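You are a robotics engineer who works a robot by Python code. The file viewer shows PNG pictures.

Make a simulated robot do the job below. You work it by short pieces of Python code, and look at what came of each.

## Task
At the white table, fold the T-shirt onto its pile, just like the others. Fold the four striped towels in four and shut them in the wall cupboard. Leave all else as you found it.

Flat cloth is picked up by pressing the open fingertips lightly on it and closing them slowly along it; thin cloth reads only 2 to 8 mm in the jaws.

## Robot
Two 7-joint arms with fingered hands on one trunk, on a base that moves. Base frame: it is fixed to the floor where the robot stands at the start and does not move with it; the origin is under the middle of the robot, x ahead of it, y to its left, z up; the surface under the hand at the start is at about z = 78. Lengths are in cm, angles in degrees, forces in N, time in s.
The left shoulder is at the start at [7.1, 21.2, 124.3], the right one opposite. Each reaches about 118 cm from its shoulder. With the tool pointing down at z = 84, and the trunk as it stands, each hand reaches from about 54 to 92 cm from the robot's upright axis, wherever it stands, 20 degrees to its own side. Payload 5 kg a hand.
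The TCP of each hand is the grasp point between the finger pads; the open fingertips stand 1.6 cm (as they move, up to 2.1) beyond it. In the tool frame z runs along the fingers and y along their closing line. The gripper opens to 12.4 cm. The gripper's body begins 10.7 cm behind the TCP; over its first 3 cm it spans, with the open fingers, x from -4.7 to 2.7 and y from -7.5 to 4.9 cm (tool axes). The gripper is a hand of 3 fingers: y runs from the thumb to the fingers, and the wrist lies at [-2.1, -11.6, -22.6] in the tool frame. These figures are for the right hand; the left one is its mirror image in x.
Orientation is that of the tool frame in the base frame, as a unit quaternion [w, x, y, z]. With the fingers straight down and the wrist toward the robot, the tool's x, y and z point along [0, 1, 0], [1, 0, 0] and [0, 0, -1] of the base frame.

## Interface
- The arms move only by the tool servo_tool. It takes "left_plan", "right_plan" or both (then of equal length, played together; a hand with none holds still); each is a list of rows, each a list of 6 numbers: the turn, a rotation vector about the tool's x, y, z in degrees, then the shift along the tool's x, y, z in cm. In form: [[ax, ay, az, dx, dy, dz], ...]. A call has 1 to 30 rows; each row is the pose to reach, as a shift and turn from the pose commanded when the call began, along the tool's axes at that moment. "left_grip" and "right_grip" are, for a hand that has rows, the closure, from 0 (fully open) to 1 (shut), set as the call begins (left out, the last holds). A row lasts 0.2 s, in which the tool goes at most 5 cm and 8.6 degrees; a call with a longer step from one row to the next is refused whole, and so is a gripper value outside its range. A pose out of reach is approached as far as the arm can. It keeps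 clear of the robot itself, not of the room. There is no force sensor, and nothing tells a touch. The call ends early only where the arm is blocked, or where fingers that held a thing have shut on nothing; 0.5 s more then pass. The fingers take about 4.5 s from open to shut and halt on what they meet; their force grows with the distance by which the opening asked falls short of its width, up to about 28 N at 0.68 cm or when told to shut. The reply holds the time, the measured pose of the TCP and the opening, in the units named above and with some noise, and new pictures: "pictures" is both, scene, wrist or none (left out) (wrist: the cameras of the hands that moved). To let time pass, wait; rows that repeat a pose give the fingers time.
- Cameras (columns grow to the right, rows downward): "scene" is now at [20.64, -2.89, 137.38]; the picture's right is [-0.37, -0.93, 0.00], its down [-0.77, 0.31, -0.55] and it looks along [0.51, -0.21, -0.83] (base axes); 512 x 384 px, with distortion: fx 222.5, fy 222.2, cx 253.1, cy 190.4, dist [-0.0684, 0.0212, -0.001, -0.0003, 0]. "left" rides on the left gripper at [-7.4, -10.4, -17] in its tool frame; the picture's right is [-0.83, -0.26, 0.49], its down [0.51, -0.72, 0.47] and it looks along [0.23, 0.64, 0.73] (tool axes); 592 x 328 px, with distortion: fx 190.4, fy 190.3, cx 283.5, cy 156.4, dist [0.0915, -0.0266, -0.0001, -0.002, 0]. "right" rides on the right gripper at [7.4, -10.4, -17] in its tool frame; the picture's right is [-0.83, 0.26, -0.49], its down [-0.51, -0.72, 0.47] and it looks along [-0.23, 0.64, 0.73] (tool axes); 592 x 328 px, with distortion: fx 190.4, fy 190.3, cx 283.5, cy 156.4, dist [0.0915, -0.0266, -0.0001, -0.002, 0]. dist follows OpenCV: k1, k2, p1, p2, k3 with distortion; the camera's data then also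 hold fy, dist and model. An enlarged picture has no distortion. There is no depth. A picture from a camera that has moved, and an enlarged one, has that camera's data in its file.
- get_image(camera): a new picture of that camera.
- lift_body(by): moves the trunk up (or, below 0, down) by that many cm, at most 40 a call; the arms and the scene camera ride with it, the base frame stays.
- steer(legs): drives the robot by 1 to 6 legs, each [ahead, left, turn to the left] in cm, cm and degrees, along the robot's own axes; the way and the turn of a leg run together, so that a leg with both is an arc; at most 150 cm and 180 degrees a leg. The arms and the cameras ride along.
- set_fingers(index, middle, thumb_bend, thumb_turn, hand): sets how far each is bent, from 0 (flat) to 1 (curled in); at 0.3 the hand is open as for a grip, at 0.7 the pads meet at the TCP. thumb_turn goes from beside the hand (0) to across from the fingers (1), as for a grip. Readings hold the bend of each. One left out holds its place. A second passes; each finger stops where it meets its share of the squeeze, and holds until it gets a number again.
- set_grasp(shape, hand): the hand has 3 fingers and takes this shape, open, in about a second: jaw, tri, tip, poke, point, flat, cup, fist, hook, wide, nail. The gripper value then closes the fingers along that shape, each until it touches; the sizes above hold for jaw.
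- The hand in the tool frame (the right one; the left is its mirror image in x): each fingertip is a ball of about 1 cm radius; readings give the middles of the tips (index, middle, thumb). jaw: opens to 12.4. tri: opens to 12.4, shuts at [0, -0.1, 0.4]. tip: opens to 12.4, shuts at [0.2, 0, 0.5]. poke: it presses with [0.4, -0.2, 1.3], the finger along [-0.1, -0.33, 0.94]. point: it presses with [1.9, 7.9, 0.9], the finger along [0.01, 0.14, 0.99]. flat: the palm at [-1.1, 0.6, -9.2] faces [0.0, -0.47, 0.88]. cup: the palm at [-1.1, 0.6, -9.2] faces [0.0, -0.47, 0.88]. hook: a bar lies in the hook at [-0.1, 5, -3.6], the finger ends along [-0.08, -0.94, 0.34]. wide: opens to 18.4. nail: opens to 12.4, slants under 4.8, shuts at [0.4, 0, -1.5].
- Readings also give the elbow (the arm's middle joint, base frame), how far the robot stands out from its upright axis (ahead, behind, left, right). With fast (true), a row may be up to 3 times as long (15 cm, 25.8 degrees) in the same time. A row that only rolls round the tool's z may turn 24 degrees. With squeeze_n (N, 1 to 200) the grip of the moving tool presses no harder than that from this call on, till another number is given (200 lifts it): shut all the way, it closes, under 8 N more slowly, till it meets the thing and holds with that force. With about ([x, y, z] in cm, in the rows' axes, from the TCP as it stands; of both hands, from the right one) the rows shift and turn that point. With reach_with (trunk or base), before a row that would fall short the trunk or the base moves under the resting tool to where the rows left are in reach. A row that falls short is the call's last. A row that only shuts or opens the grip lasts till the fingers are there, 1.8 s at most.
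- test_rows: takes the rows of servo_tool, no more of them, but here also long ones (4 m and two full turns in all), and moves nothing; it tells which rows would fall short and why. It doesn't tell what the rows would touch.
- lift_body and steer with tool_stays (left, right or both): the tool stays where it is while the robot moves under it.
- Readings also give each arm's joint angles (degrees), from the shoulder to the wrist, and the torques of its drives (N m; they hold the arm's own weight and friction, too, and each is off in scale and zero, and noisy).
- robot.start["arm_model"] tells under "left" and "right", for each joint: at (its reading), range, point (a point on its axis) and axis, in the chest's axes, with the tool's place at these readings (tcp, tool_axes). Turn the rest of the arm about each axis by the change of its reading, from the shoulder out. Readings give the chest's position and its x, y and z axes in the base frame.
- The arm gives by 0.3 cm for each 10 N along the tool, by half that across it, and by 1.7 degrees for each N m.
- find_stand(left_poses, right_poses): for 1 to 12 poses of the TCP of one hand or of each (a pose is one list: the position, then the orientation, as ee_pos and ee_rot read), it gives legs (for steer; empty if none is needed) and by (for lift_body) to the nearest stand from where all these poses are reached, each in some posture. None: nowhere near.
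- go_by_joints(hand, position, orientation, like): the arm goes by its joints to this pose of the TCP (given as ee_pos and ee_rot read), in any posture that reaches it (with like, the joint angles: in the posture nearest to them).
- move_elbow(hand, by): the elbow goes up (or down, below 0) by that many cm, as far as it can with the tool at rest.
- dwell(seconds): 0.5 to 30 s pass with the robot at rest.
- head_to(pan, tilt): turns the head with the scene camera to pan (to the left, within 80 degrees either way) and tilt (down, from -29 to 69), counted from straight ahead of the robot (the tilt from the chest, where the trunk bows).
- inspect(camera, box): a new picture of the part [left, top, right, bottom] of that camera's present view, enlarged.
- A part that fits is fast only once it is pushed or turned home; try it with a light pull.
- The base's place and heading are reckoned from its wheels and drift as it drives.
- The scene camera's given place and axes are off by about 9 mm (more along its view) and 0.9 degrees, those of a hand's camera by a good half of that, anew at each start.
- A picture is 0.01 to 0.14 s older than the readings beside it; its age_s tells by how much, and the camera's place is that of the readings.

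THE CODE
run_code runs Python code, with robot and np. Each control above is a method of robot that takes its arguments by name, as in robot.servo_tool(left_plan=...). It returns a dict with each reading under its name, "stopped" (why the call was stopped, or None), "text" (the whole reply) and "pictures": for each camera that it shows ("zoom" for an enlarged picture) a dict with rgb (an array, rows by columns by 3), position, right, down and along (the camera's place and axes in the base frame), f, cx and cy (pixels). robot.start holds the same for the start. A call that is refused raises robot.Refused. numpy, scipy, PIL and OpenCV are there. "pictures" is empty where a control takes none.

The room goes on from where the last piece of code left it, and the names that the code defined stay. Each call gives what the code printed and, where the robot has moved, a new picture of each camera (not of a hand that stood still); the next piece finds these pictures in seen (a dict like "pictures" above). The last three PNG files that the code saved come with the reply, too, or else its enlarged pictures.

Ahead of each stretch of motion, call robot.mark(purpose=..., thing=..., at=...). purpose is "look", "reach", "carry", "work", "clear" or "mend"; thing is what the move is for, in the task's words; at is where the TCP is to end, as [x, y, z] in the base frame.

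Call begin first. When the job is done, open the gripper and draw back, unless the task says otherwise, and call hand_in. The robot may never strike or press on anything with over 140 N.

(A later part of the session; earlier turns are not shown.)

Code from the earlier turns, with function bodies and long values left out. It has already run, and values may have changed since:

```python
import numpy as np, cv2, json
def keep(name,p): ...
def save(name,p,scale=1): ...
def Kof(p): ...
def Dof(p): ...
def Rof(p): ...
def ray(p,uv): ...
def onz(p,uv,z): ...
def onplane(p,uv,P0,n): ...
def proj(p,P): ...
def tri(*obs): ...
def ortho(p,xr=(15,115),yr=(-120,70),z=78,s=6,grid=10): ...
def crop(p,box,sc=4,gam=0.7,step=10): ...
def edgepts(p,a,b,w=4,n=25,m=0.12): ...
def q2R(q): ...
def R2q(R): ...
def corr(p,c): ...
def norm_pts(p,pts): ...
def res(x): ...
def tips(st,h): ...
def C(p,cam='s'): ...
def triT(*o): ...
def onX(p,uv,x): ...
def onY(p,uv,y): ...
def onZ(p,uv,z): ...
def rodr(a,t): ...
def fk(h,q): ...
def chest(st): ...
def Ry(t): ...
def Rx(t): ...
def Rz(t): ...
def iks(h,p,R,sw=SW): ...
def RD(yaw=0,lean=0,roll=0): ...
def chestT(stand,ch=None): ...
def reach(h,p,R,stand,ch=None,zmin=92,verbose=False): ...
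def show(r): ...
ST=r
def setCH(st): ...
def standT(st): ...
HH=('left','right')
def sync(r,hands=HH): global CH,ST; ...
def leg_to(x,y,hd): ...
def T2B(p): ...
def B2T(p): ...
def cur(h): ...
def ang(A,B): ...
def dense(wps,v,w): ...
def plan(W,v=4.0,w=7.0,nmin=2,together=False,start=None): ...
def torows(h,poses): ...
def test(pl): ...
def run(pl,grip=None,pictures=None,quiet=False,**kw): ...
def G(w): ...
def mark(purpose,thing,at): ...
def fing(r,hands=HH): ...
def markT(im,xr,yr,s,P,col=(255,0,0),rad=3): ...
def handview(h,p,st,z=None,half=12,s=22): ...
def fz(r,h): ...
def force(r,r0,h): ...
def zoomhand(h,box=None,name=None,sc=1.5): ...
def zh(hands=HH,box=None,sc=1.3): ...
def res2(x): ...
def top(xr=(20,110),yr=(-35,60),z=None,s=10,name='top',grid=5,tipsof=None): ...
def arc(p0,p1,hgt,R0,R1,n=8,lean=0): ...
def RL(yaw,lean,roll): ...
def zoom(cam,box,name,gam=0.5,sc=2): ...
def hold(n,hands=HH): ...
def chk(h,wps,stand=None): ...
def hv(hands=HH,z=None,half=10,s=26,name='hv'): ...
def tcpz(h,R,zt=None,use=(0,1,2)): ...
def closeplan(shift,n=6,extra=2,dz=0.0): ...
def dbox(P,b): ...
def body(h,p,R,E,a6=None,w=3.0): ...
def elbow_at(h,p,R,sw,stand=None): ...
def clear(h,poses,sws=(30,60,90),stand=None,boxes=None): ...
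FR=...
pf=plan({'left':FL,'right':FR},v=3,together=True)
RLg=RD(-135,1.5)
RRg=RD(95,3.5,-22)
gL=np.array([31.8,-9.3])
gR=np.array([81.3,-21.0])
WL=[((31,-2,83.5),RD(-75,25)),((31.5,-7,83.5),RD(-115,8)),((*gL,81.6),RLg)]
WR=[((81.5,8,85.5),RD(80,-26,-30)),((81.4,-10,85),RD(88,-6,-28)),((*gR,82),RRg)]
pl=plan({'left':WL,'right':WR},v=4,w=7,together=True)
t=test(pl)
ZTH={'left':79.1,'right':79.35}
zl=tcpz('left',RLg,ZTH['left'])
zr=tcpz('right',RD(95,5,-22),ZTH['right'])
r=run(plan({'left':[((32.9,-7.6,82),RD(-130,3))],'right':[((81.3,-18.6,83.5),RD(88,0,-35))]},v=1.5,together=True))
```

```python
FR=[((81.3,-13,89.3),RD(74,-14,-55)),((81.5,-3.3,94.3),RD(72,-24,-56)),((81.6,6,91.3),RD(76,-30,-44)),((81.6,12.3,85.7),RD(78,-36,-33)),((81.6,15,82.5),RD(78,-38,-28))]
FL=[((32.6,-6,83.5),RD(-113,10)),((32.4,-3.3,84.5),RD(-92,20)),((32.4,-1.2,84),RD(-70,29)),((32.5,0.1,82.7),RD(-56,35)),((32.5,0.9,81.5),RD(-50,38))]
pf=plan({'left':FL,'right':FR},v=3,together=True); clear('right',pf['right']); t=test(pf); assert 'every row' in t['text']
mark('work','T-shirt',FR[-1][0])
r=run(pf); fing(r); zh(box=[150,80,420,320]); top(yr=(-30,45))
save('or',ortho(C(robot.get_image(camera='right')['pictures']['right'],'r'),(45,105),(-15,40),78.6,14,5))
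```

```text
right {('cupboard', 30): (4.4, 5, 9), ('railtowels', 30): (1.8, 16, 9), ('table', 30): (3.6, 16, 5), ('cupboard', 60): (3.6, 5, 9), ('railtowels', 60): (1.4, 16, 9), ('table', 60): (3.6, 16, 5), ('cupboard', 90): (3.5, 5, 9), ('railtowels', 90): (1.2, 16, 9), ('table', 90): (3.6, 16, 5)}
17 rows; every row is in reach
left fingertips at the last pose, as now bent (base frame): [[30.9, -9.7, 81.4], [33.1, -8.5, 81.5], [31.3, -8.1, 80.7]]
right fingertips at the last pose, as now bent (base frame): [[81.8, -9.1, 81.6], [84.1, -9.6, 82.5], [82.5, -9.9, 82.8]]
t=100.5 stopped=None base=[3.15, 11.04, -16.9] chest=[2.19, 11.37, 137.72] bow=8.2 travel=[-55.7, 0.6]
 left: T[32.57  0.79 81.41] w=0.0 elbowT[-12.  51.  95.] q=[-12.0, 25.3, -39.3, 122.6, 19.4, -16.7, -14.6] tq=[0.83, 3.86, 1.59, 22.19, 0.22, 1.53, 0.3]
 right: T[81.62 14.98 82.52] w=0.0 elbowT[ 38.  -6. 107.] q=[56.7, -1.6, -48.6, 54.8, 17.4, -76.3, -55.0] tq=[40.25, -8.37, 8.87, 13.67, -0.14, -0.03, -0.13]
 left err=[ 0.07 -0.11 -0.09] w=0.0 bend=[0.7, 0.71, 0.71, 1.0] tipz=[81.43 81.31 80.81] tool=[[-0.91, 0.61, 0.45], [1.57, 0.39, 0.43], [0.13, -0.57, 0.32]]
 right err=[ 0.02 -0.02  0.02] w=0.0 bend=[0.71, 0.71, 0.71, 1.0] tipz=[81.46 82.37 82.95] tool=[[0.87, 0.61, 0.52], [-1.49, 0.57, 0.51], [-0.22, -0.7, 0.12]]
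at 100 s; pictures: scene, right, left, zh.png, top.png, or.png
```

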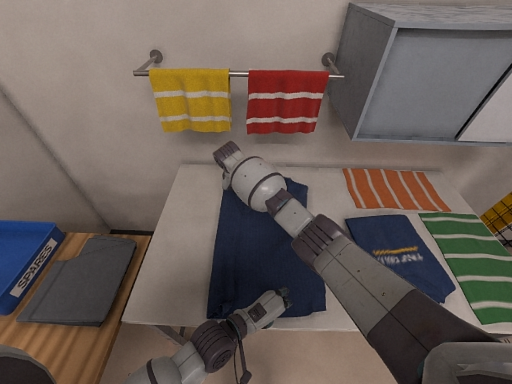

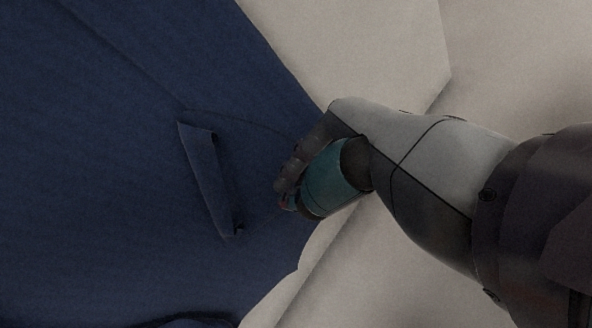

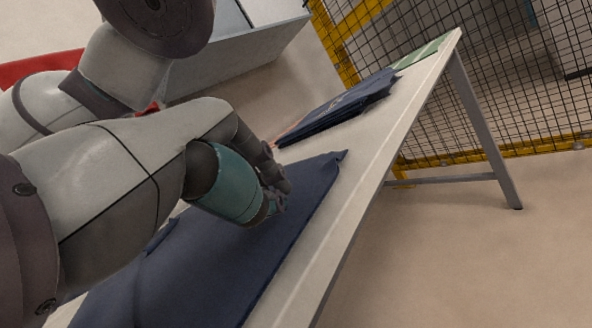

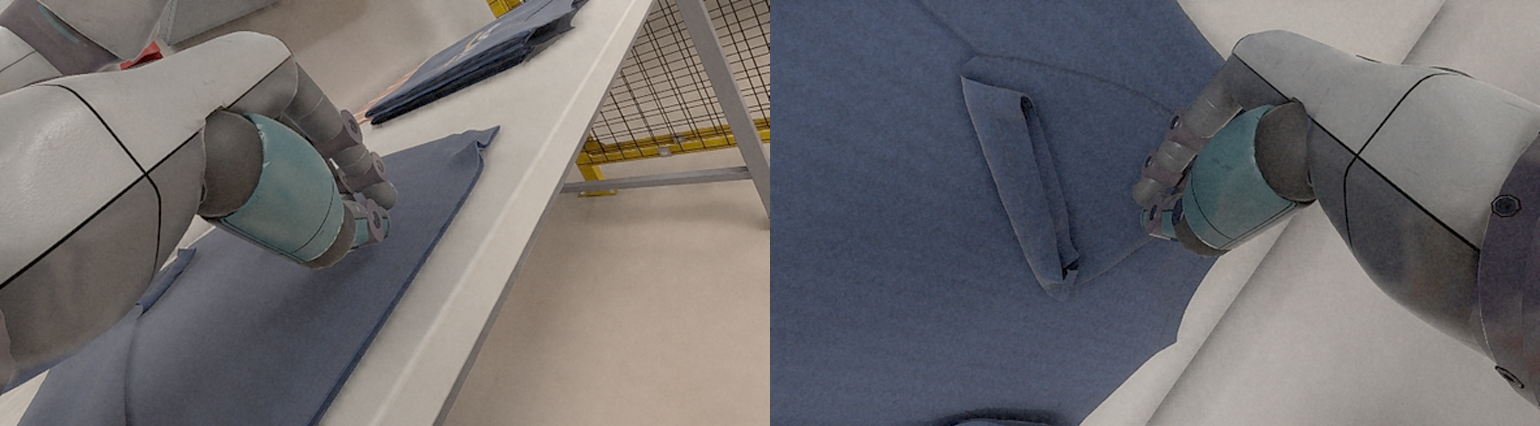

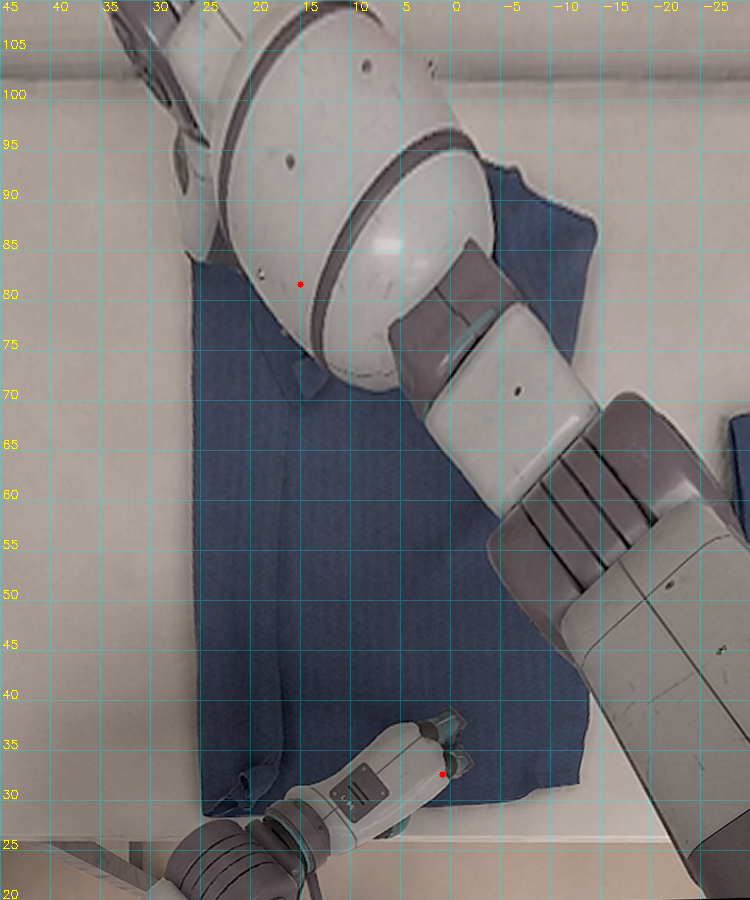

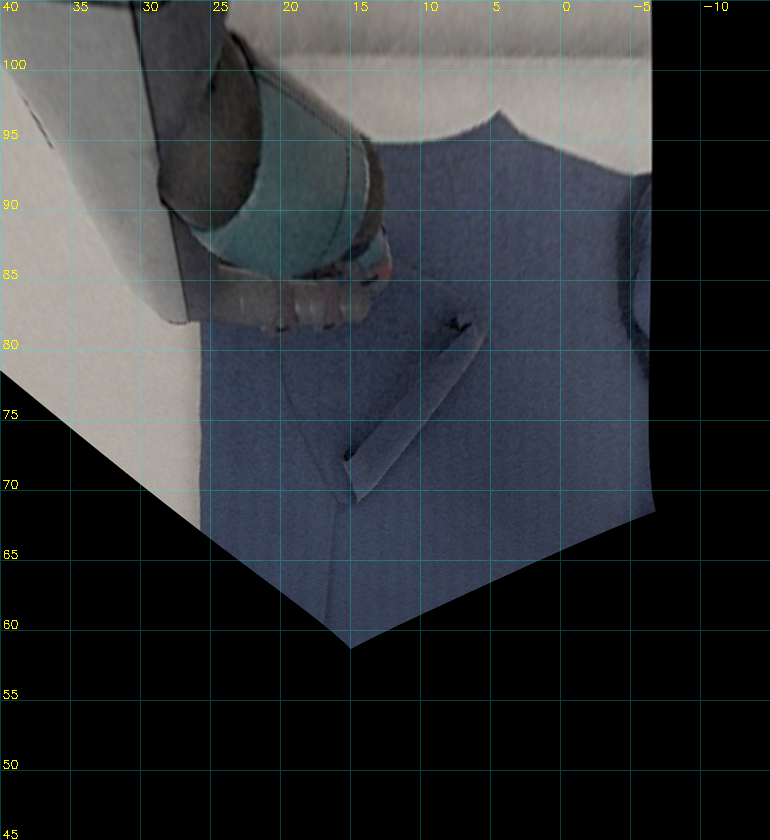

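```python
WL=[((32.5,-2,84),RD(-75,25)),((33,-6,85),RD(-105,8)),((34,-8.5,84),RD(-125,1.5))]
WR=[((81,8,86),RD(80,-26,-32)),((80,-10,87),RD(82,-6,-40)),((78,-22,86),RD(80,0,-38))]
pl=plan({'left':WL,'right':WR},v=4,w=7,together=True); t=test(pl); clear('right',pl['right']); assert 'every row' in t['text']
mark('mend','T-shirt',WR[-1][0])
r=run(pl,grip={'left':G(5.5),'right':G(5.5)}); fing(r); top(xr=(55,105),yr=(-30,30),s=18); zh(box=[150,40,400,280])
zoom('scene',[260,160,340,230],'z1');
```

```text
13 rows; every row is in reach
left fingertips at the last pose, as now bent (base frame): [[29.0, -17.8, 83.5], [30.8, -19.5, 83.6], [30.8, -17.7, 83.7]]
right fingertips at the last pose, as now bent (base frame): [[68.3, -42.8, 85.1], [70.0, -43.7, 86.5], [68.3, -44.3, 86.0]]
right {('cupboard', 30): (4.3, 9, 7), ('railtowels', 30): (2.0, 0, 9), ('table', 30): (4.1, 0, 5), ('cupboard', 60): (4.8, 8, 8), ('railtowels', 60): (1.6, 0, 9), ('table', 60): (4.1, 0, 5), ('cupboard', 90): (3.0, 6, 11), ('railtowels', 90): (1.4, 0, 9), ('table', 90): (4.1, 0, 5)}
t=103.6 stopped=None base=[3.15, 11.04, -16.9] chest=[2.23, 11.42, 137.7] bow=8.3 travel=[-55.7, 0.6]
 left: T[34.06 -8.61 83.98] w=5.52 elbowT[ 32.  43. 102.] q=[47.8, 16.5, -74.7, 105.4, 71.3, -72.3, -48.8] tq=[25.83, -4.73, 12.47, 15.61, 0.98, 0.71, 0.23]
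 right: T[ 78.03 -21.98  85.99] w=5.55 elbowT[ 20. -38. 104.] q=[33.3, 37.1, -20.9, 81.8, 70.9, -52.3, -90.9] tq=[28.4, 18.81, 13.37, 13.59, 1.13, 0.69, -0.05]
 left err=[ 0.06 -0.11 -0.02] w=5.52 bend=[0.53, 0.52, 0.52, 1.0] tipz=[83.6  83.62 83.45] tool=[[-0.92, 3.71, 0.49], [1.49, 3.76, 0.47], [0.03, -3.83, 0.42]]
 right err=[ 0.03  0.02 -0.01] w=5.55 bend=[0.53, 0.52, 0.52, 1.0] tipz=[85.15 86.52 85.78] tool=[[0.83, 3.69, 0.43], [-1.46, 3.75, 0.47], [-0.04, -3.9, 0.29]]
at 104 s; pictures: scene, right, left, top.png, zh.png, z1.png
```

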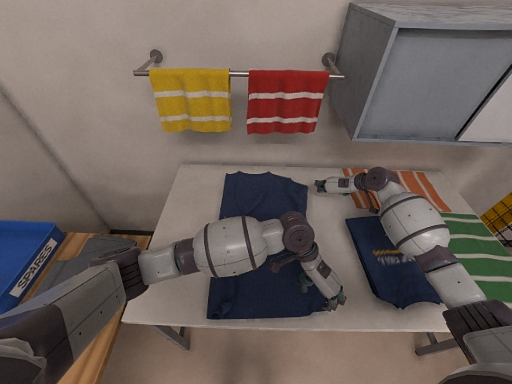

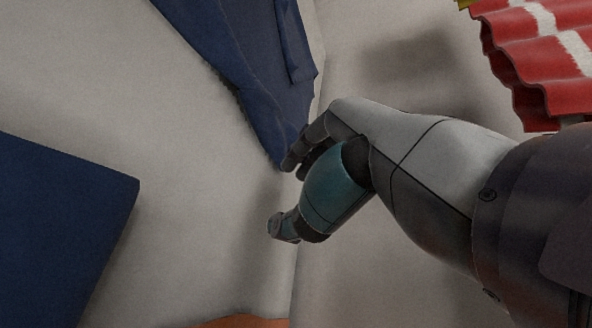

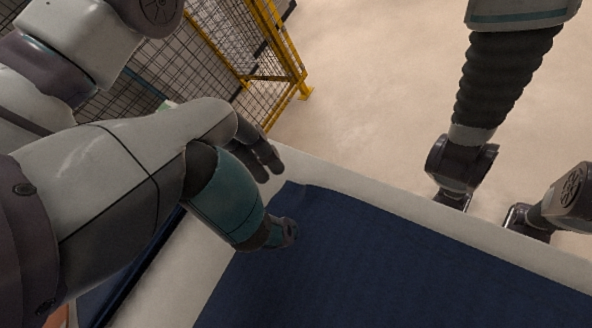

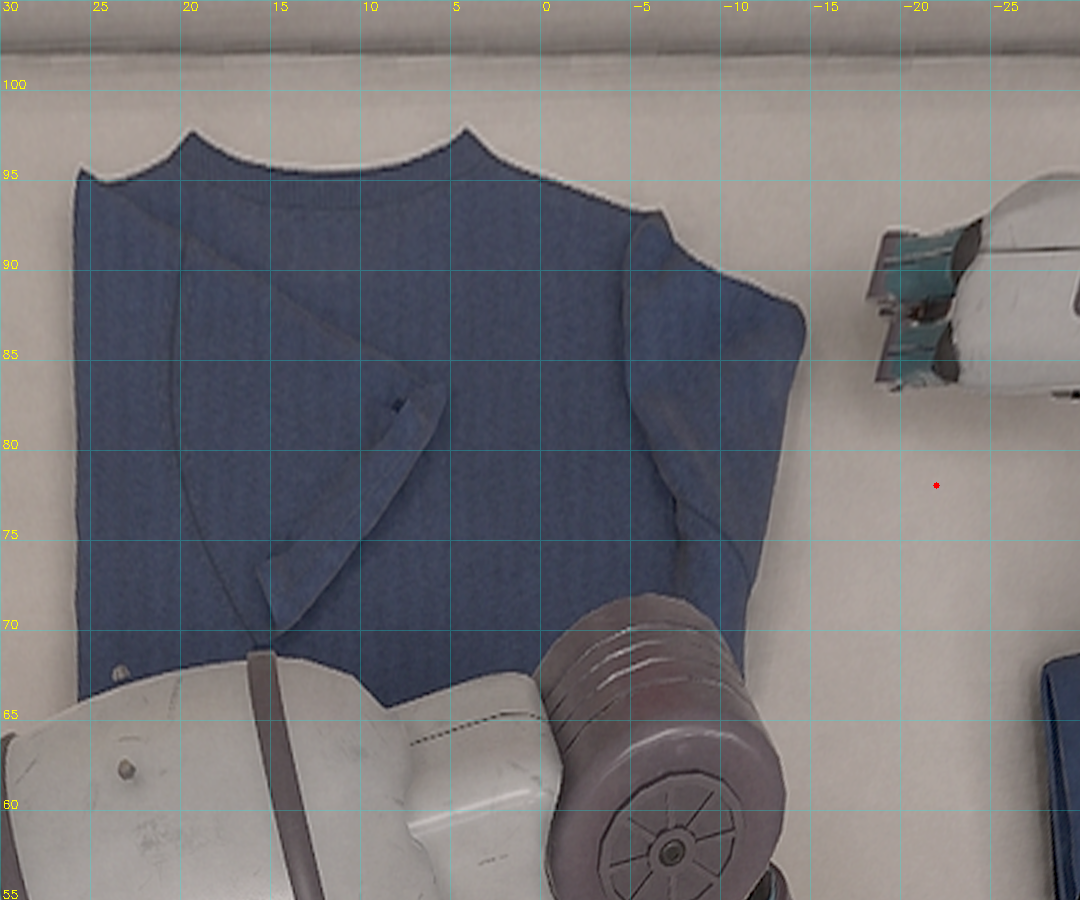

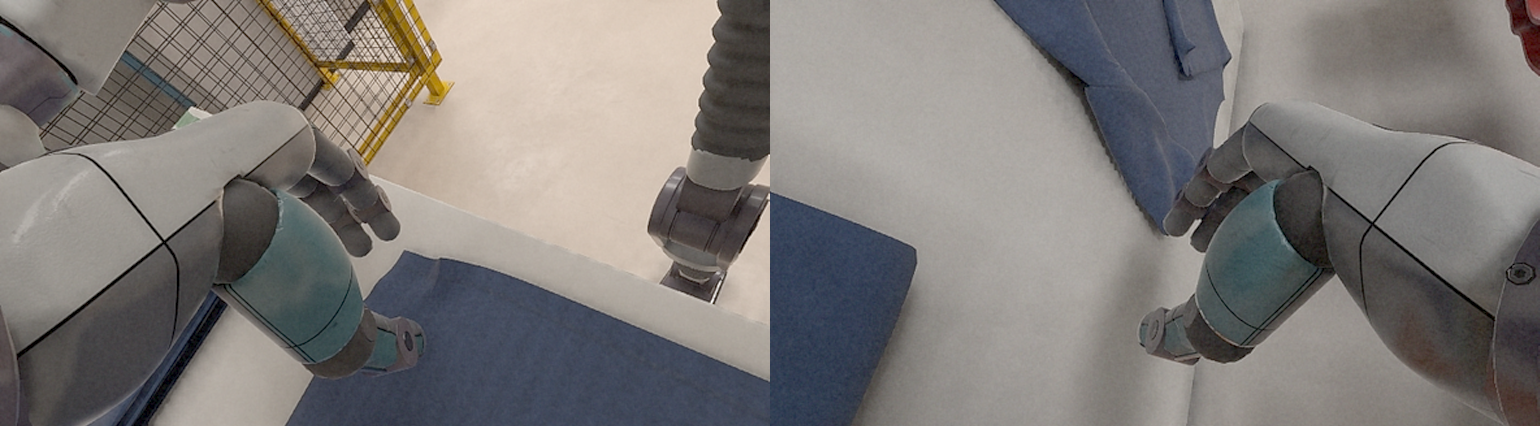

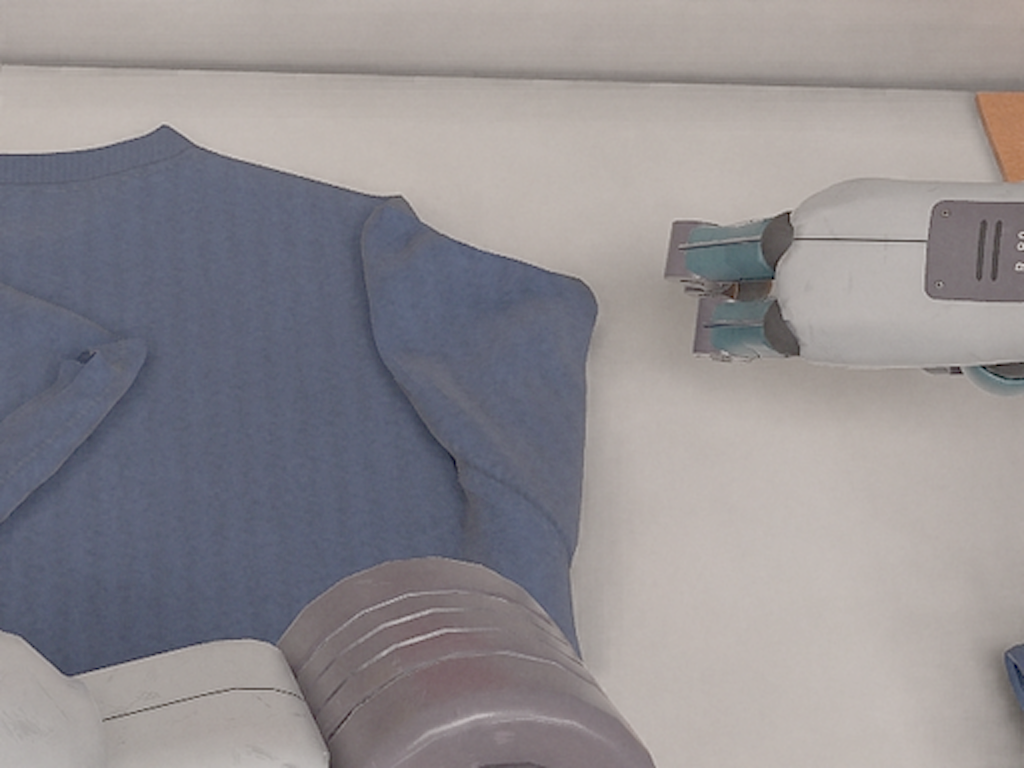

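```python
def tcp_for_tip(h,R,i,P):
    return np.array(P,float)-R@np.array(ST[h+'_fingertips'][i])
Rd=RD(90,17,-22); print((np.array(ST['right_fingertips'])@Rd.T)[:,2])
a=tcp_for_tip('right',Rd,2,(82,-12.2,82.5)); b=tcp_for_tip('right',Rd,2,(82,-12.2,79.65)); c=tcp_for_tip('right',Rd,2,(81,-17.5,79.55))
pl=plan({'right':[((80,-13,85.3),RD(86,10,-28)),(a,Rd),(b,Rd)]},v=2); clear('right',pl['right']); assert 'every row' in test(pl)['text']
r=run(pl,quiet=True); fing(r,['right'])
r=run(plan({'right':[(c,Rd)]},v=1.0),quiet=True); fing(r,['right'])
top(xr=(55,105),yr=(-30,30),s=18); zoom('right',[200,70,340,250],'z1'); hv(['left'],z=78.4)
```

```text
[ 0.4   1.2  -1.38]
right {('cupboard', 30): (4.9, 2, 7), ('table', 30): (4.5, 9, 6), ('cupboard', 60): (5.1, 2, 7), ('table', 60): (4.5, 9, 6), ('cupboard', 90): (4.2, 6, 11), ('table', 90): (4.5, 9, 6)}
10 rows; every row is in reach
right fingertips at the last pose, as now bent (base frame): [[76.5, -28.0, 81.4], [78.5, -28.8, 82.2], [75.0, -35.3, 79.6]]
 right err=[-0.03 -0.07  0.28] w=5.52 bend=[0.53, 0.52, 0.52, 1.0] tipz=[81.7  82.51 80.03] tool=[[0.83, 3.69, 0.43], [-1.46, 3.75, 0.47], [-0.13, -3.73, 0.28]]
 right err=[0.04 0.08 0.43] w=5.58 bend=[0.53, 0.52, 0.52, 1.0] tipz=[81.73 82.55 79.97] tool=[[0.83, 3.69, 0.43], [-1.46, 3.75, 0.47], [0.01, -3.74, 0.36]]
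at 108 s; pictures: scene, right, top.png, z1.png, hv.png
```

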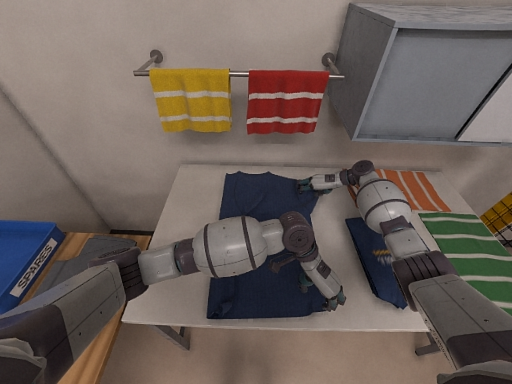

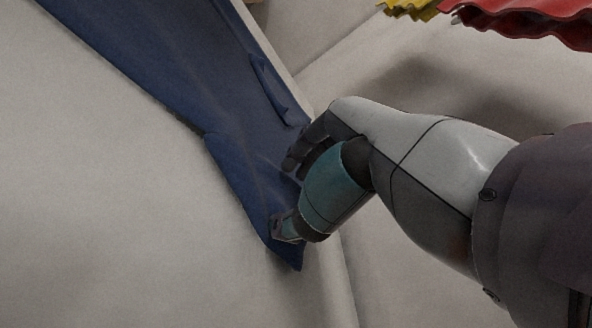

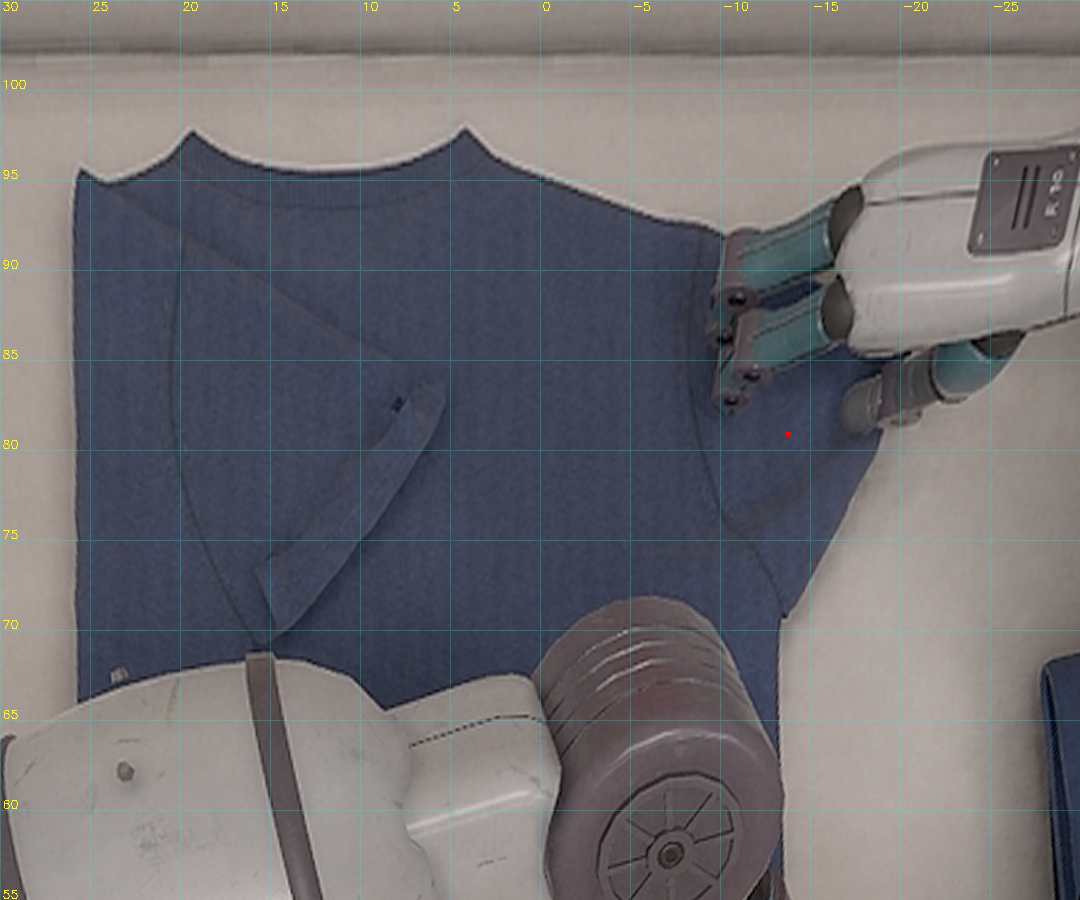

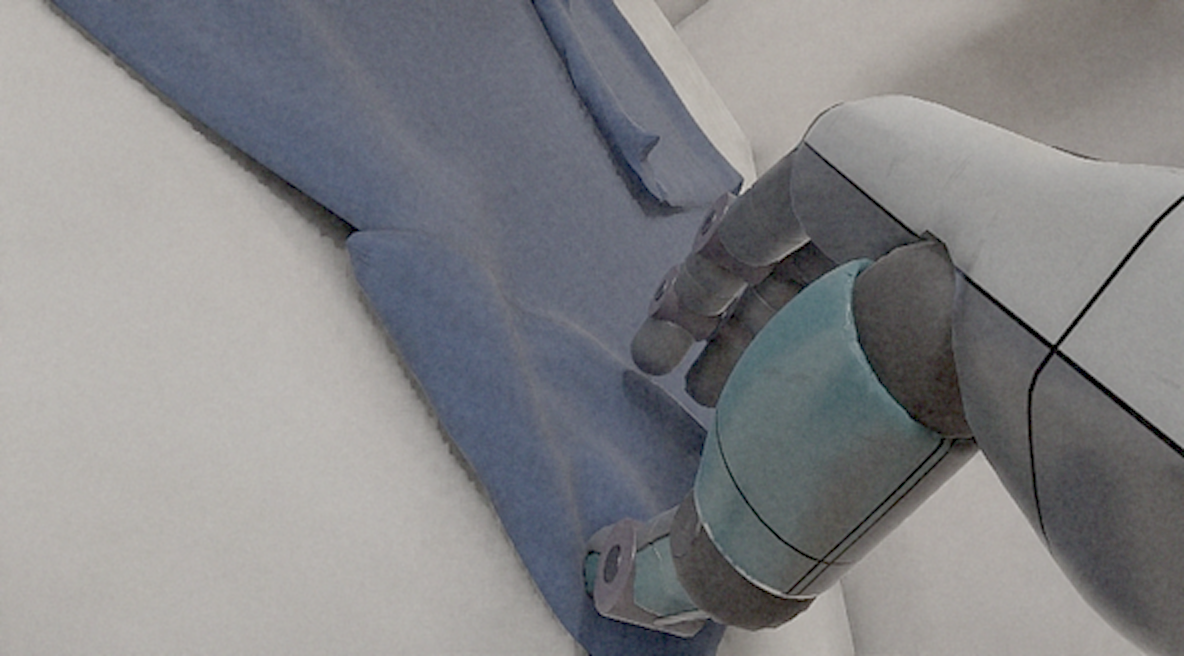

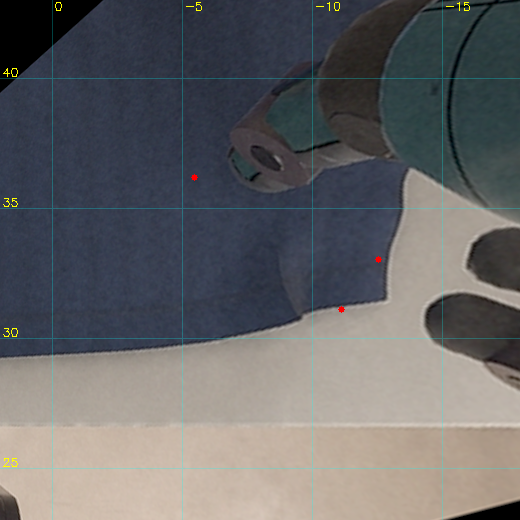

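```python
RLg=RD(-135,1.5); RRg=RD(100,5,-22)
p,R=cur('right')
pl=plan({'left':[((34.1,-9.9,82.8),RD(-131,1.5)),((34.2,-10.1,81.4),RLg)],'right':[(p+[0.3,-0.3,1.6],RD(92,15,-22)),((83.6,-16.8,82.2),RRg)]},v=1.5,together=True); assert 'every row' in test(pl)['text']
mark('reach','T-shirt',(83.6,-16.8,80))
r=run(pl,grip={'left':G(4.8),'right':G(4.6)}); fing(r); hv(z=78.5)
```

```text
5 rows; every row is in reach
left fingertips at the last pose, as now bent (base frame): [[26.2, -20.6, 81.0], [27.3, -22.7, 81.0], [33.3, -17.8, 80.9]]
right fingertips at the last pose, as now bent (base frame): [[75.2, -36.4, 81.8], [77.3, -36.7, 82.6], [74.9, -43.9, 81.6]]
t=109.5 stopped=None base=[3.15, 11.04, -16.9] chest=[2.21, 11.34, 137.68] bow=8.3 travel=[-55.7, 0.6]
 left: T[ 34.28 -10.2   81.35] w=4.86 elbowT[ 33.  40. 102.] q=[49.3, 12.6, -77.1, 98.3, 75.5, -74.9, -60.0] tq=[28.28, -6.64, 12.81, 16.25, 0.92, 0.4, 0.31]
 right: T[ 83.57 -16.87  82.2 ] w=4.56 elbowT[ 36. -28. 110.] q=[56.5, 24.0, -27.3, 41.2, 83.2, -76.8, -116.8] tq=[41.48, 9.38, 8.78, 13.6, 1.74, -0.36, 0.0]
 left err=[ 0.08 -0.1  -0.05] w=4.86 bend=[0.55, 0.55, 0.54, 1.0] tipz=[80.96 80.95 81.  ] tool=[[-0.85, 3.27, 0.47], [1.55, 3.44, 0.48], [0.07, -3.47, 0.27]]
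 right err=[-0.03 -0.07  0.  ] w=4.56 bend=[0.55, 0.55, 0.55, 1.0] tipz=[81.76 82.62 81.54] tool=[[0.85, 3.34, 0.46], [-1.46, 3.33, 0.48], [0.03, -3.29, 0.37]]
at 110 s; pictures: scene, right, left, hv.png
```

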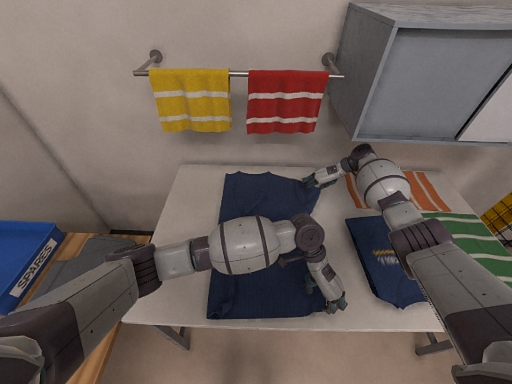

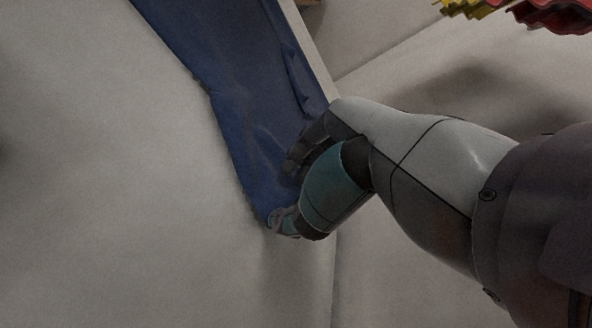

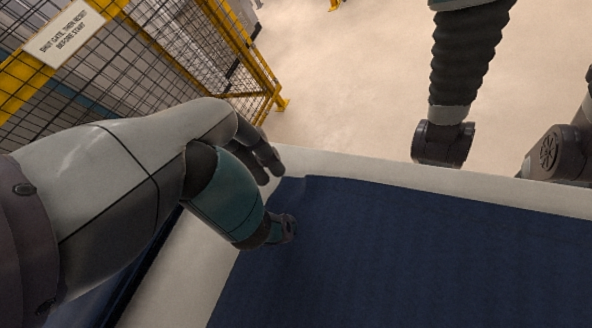

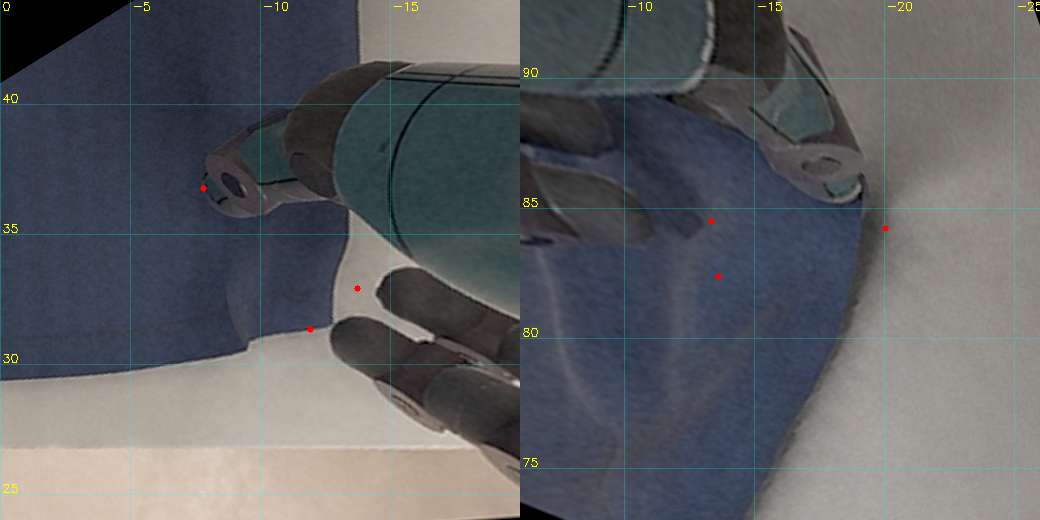

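```python
RRg=RD(100,3.5,-22)
zl=tcpz('left',RLg,79.05); zr=tcpz('right',RRg,79.45)
r=run(plan({'left':[((34.9,-9.1,zl),RLg)],'right':[((83.5,-15.7,zr),RRg)]},v=1.0,nmin=3),quiet=True); fing(r)
r=run(closeplan({'left':-0.6,'right':1.2},n=8,extra=3),grip={'left':1,'right':1},quiet=True); fing(r); save('zh0',np.hstack([zoomhand(h,None,sc=1.3) for h in HH]))
mark('work','T-shirt',(82.5,12,82.5))
r=run(plan({'left':[((34.8,-8.4,81.8),RD(-130,3)),((34,-6.8,83.6),RD(-115,10))],'right':[((83.2,-13.8,83),RD(92,0,-33)),((82.6,-11,87.5),RD(80,-10,-48))]},v=2,w=6,together=True)); fing(r); zh()
```

```text
tip heights [-0.38 -0.39 -0.36]
  tip heights [-0.54  0.3  -0.55]
 left err=[-0.06 -0.21  0.33] w=4.86 bend=[0.55, 0.55, 0.54, 1.0] tipz=[79.35 79.35 79.46] tool=[[-0.85, 3.27, 0.47], [1.55, 3.44, 0.48], [0.06, -3.32, 0.24]]
 right err=[ 0.01 -0.1   0.24] w=4.59 bend=[0.55, 0.55, 0.55, 1.0] tipz=[79.69 80.54 79.76] tool=[[0.85, 3.34, 0.46], [-1.46, 3.33, 0.48], [-0.05, -3.42, 0.32]]
 left err=[ 0.03 -0.18  0.38] w=0.0 bend=[0.7, 0.71, 0.7, 1.0] tipz=[79.3  79.4  79.42] tool=[[-1.44, 0.31, 0.51], [1.48, 0.38, 0.42], [-0.02, -1.13, 0.36]]
 right err=[0.01 0.15 0.44] w=0.0 bend=[0.69, 0.72, 0.7, 1.0] tipz=[79.58 80.74 80.05] tool=[[1.02, 0.68, 0.56], [-1.68, 0.13, 0.37], [-0.04, -1.25, 0.35]]
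t=116.1 stopped=None base=[3.15, 11.04, -16.9] chest=[2.21, 11.38, 137.71] bow=8.2 travel=[-55.7, 0.6]
 left: T[34.11 -6.93 83.57] w=0.0 elbowT[ 27.  47. 100.] q=[41.9, 22.0, -69.9, 108.3, 72.3, -64.3, -47.5] tq=[24.09, -1.99, 11.48, 16.65, 1.24, 0.69, 0.23]
 right: T[ 82.63 -11.    87.52] w=0.0 elbowT[ 25. -32. 102.] q=[38.1, 29.6, -30.1, 84.9, 46.2, -48.0, -79.9] tq=[31.76, 10.63, 12.91, 13.76, 0.68, 1.13, -0.09]
 left err=[ 0.11 -0.13 -0.03] w=0.0 bend=[0.7, 0.71, 0.7, 1.0] tipz=[83.19 83.25 83.02] tool=[[-0.97, 0.45, 0.46], [1.55, 0.51, 0.41], [0.23, -1.1, 0.37]]
 right err=[ 0.03 -0.    0.02] w=0.0 bend=[0.69, 0.71, 0.7, 1.0] tipz=[86.29 88.25 87.57] tool=[[1.02, 0.68, 0.56], [-1.51, 0.31, 0.49], [-0.11, -1.14, 0.35]]
at 116 s; pictures: scene, right, left, zh0.png, zh.png
```

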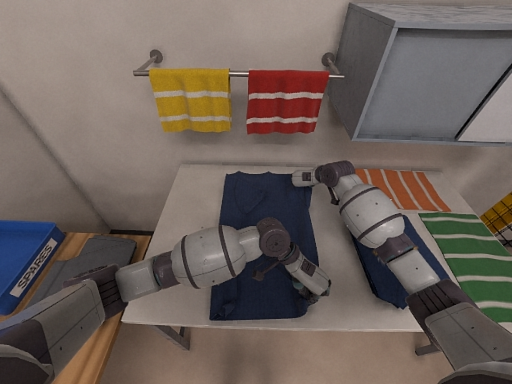

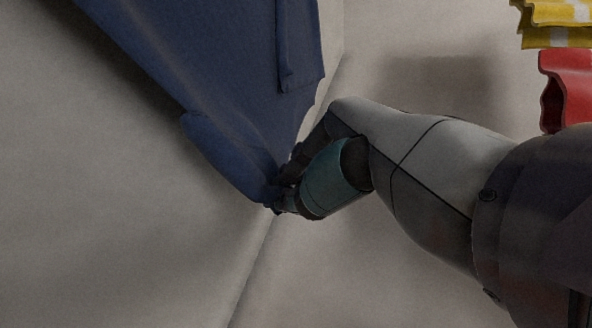

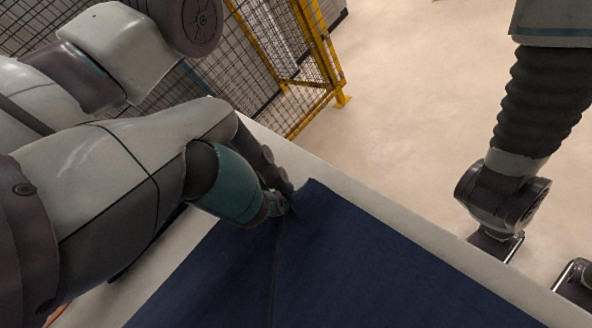

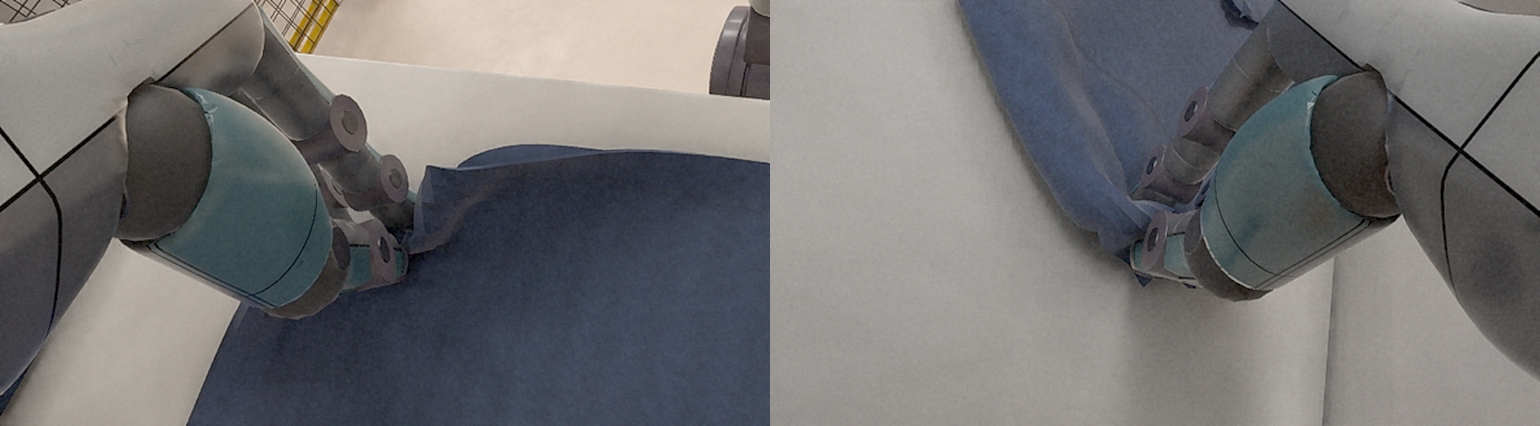

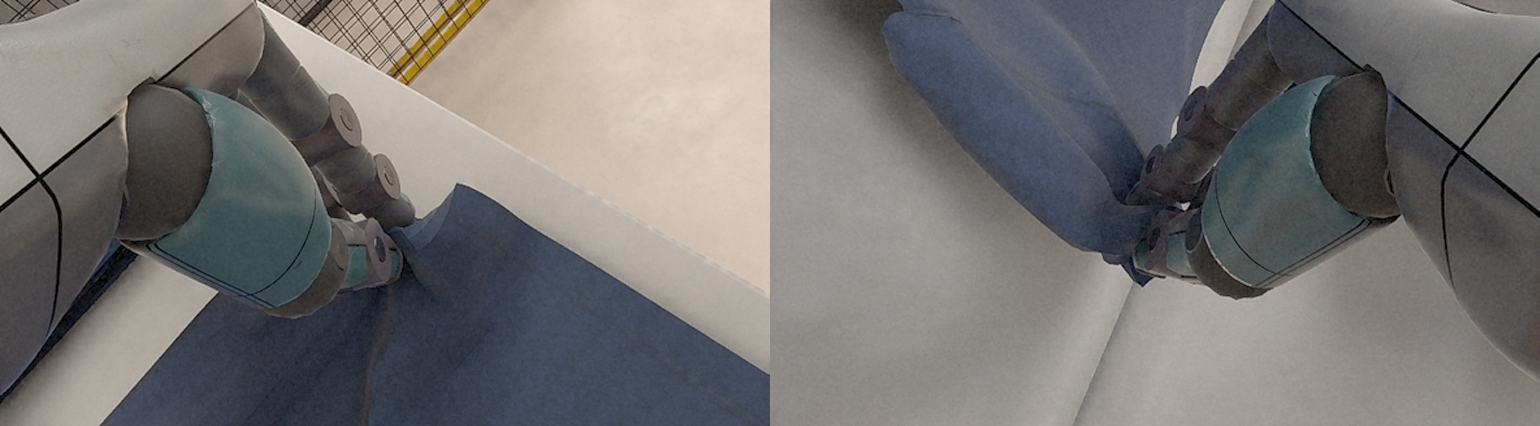

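```python
FR=[((82.6,-3.3,90.3),RD(76,-22,-48)),((82.7,3.5,88.3),RD(76,-30,-42)),((82.8,7.5,85),RD(78,-36,-34)),((82.8,9,82.7),RD(78,-38,-30))]
FL=[((33.7,-3.6,84.4),RD(-96,19)),((33.6,-1.4,84),RD(-78,28)),((33.6,-0.1,82.8),RD(-66,34)),((33.6,0.6,81.6),RD(-60,37))]
pf=plan({'left':FL,'right':FR},v=2.2,w=6,together=True); clear('right',pf['right']); t=test(pf); assert 'every row' in t['text']
r=run(pf); fing(r); zh(box=[150,80,420,320]); top(yr=(-30,45))
save('or',ortho(C(robot.get_image(camera='right')['pictures']['right'],'r'),(45,105),(-15,40),78.6,14,5))
```

```text
right {('cupboard', 30): (4.3, 1, 9), ('railtowels', 30): (1.6, 11, 9), ('table', 30): (3.7, 11, 5), ('cupboard', 60): (3.6, 1, 9), ('railtowels', 60): (1.1, 11, 9), ('table', 60): (3.7, 11, 5), ('cupboard', 90): (3.1, 1, 9), ('railtowels', 90): (0.8, 11, 9), ('table', 90): (3.7, 11, 5)}
12 rows; every row is in reach
left fingertips at the last pose, as now bent (base frame): [[31.5, -10.0, 81.4], [34.1, -9.5, 81.6], [32.4, -8.5, 80.6]]
right fingertips at the last pose, as now bent (base frame): [[81.4, -15.1, 81.6], [83.5, -15.6, 82.8], [81.6, -16.3, 83.2]]
t=119.5 stopped=None base=[3.15, 11.03, -16.9] chest=[2.19, 11.33, 137.72] bow=8.2 travel=[-55.7, 0.6]
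 left: T[33.66  0.51 81.59] w=0.0 elbowT[-3. 56. 96.] q=[-1.3, 32.0, -45.5, 121.0, 37.9, -18.5, -24.4] tq=[5.73, 7.36, 4.64, 20.3, 0.33, 1.25, 0.32]
 right: T[82.81  8.99 82.72] w=0.0 elbowT[ 37. -10. 106.] q=[54.2, 2.8, -44.6, 59.5, 16.4, -75.7, -59.5] tq=[39.21, -6.75, 9.93, 14.43, -0.11, 0.27, -0.22]
 left err=[ 0.06 -0.09 -0.01] w=0.0 bend=[0.7, 0.71, 0.7, 1.0] tipz=[81.49 81.54 80.63] tool=[[-0.97, 0.45, 0.46], [1.59, 0.54, 0.46], [0.24, -1.02, 0.43]]
 right err=[ 0.01 -0.01  0.02] w=0.0 bend=[0.68, 0.71, 0.7, 1.0] tipz=[81.63 82.95 83.2 ] tool=[[0.76, 0.62, 0.6], [-1.58, 0.07, 0.52], [-0.2, -1.27, 0.56]]
at 120 s; pictures: scene, right, left, zh.png, top.png, or.png
```

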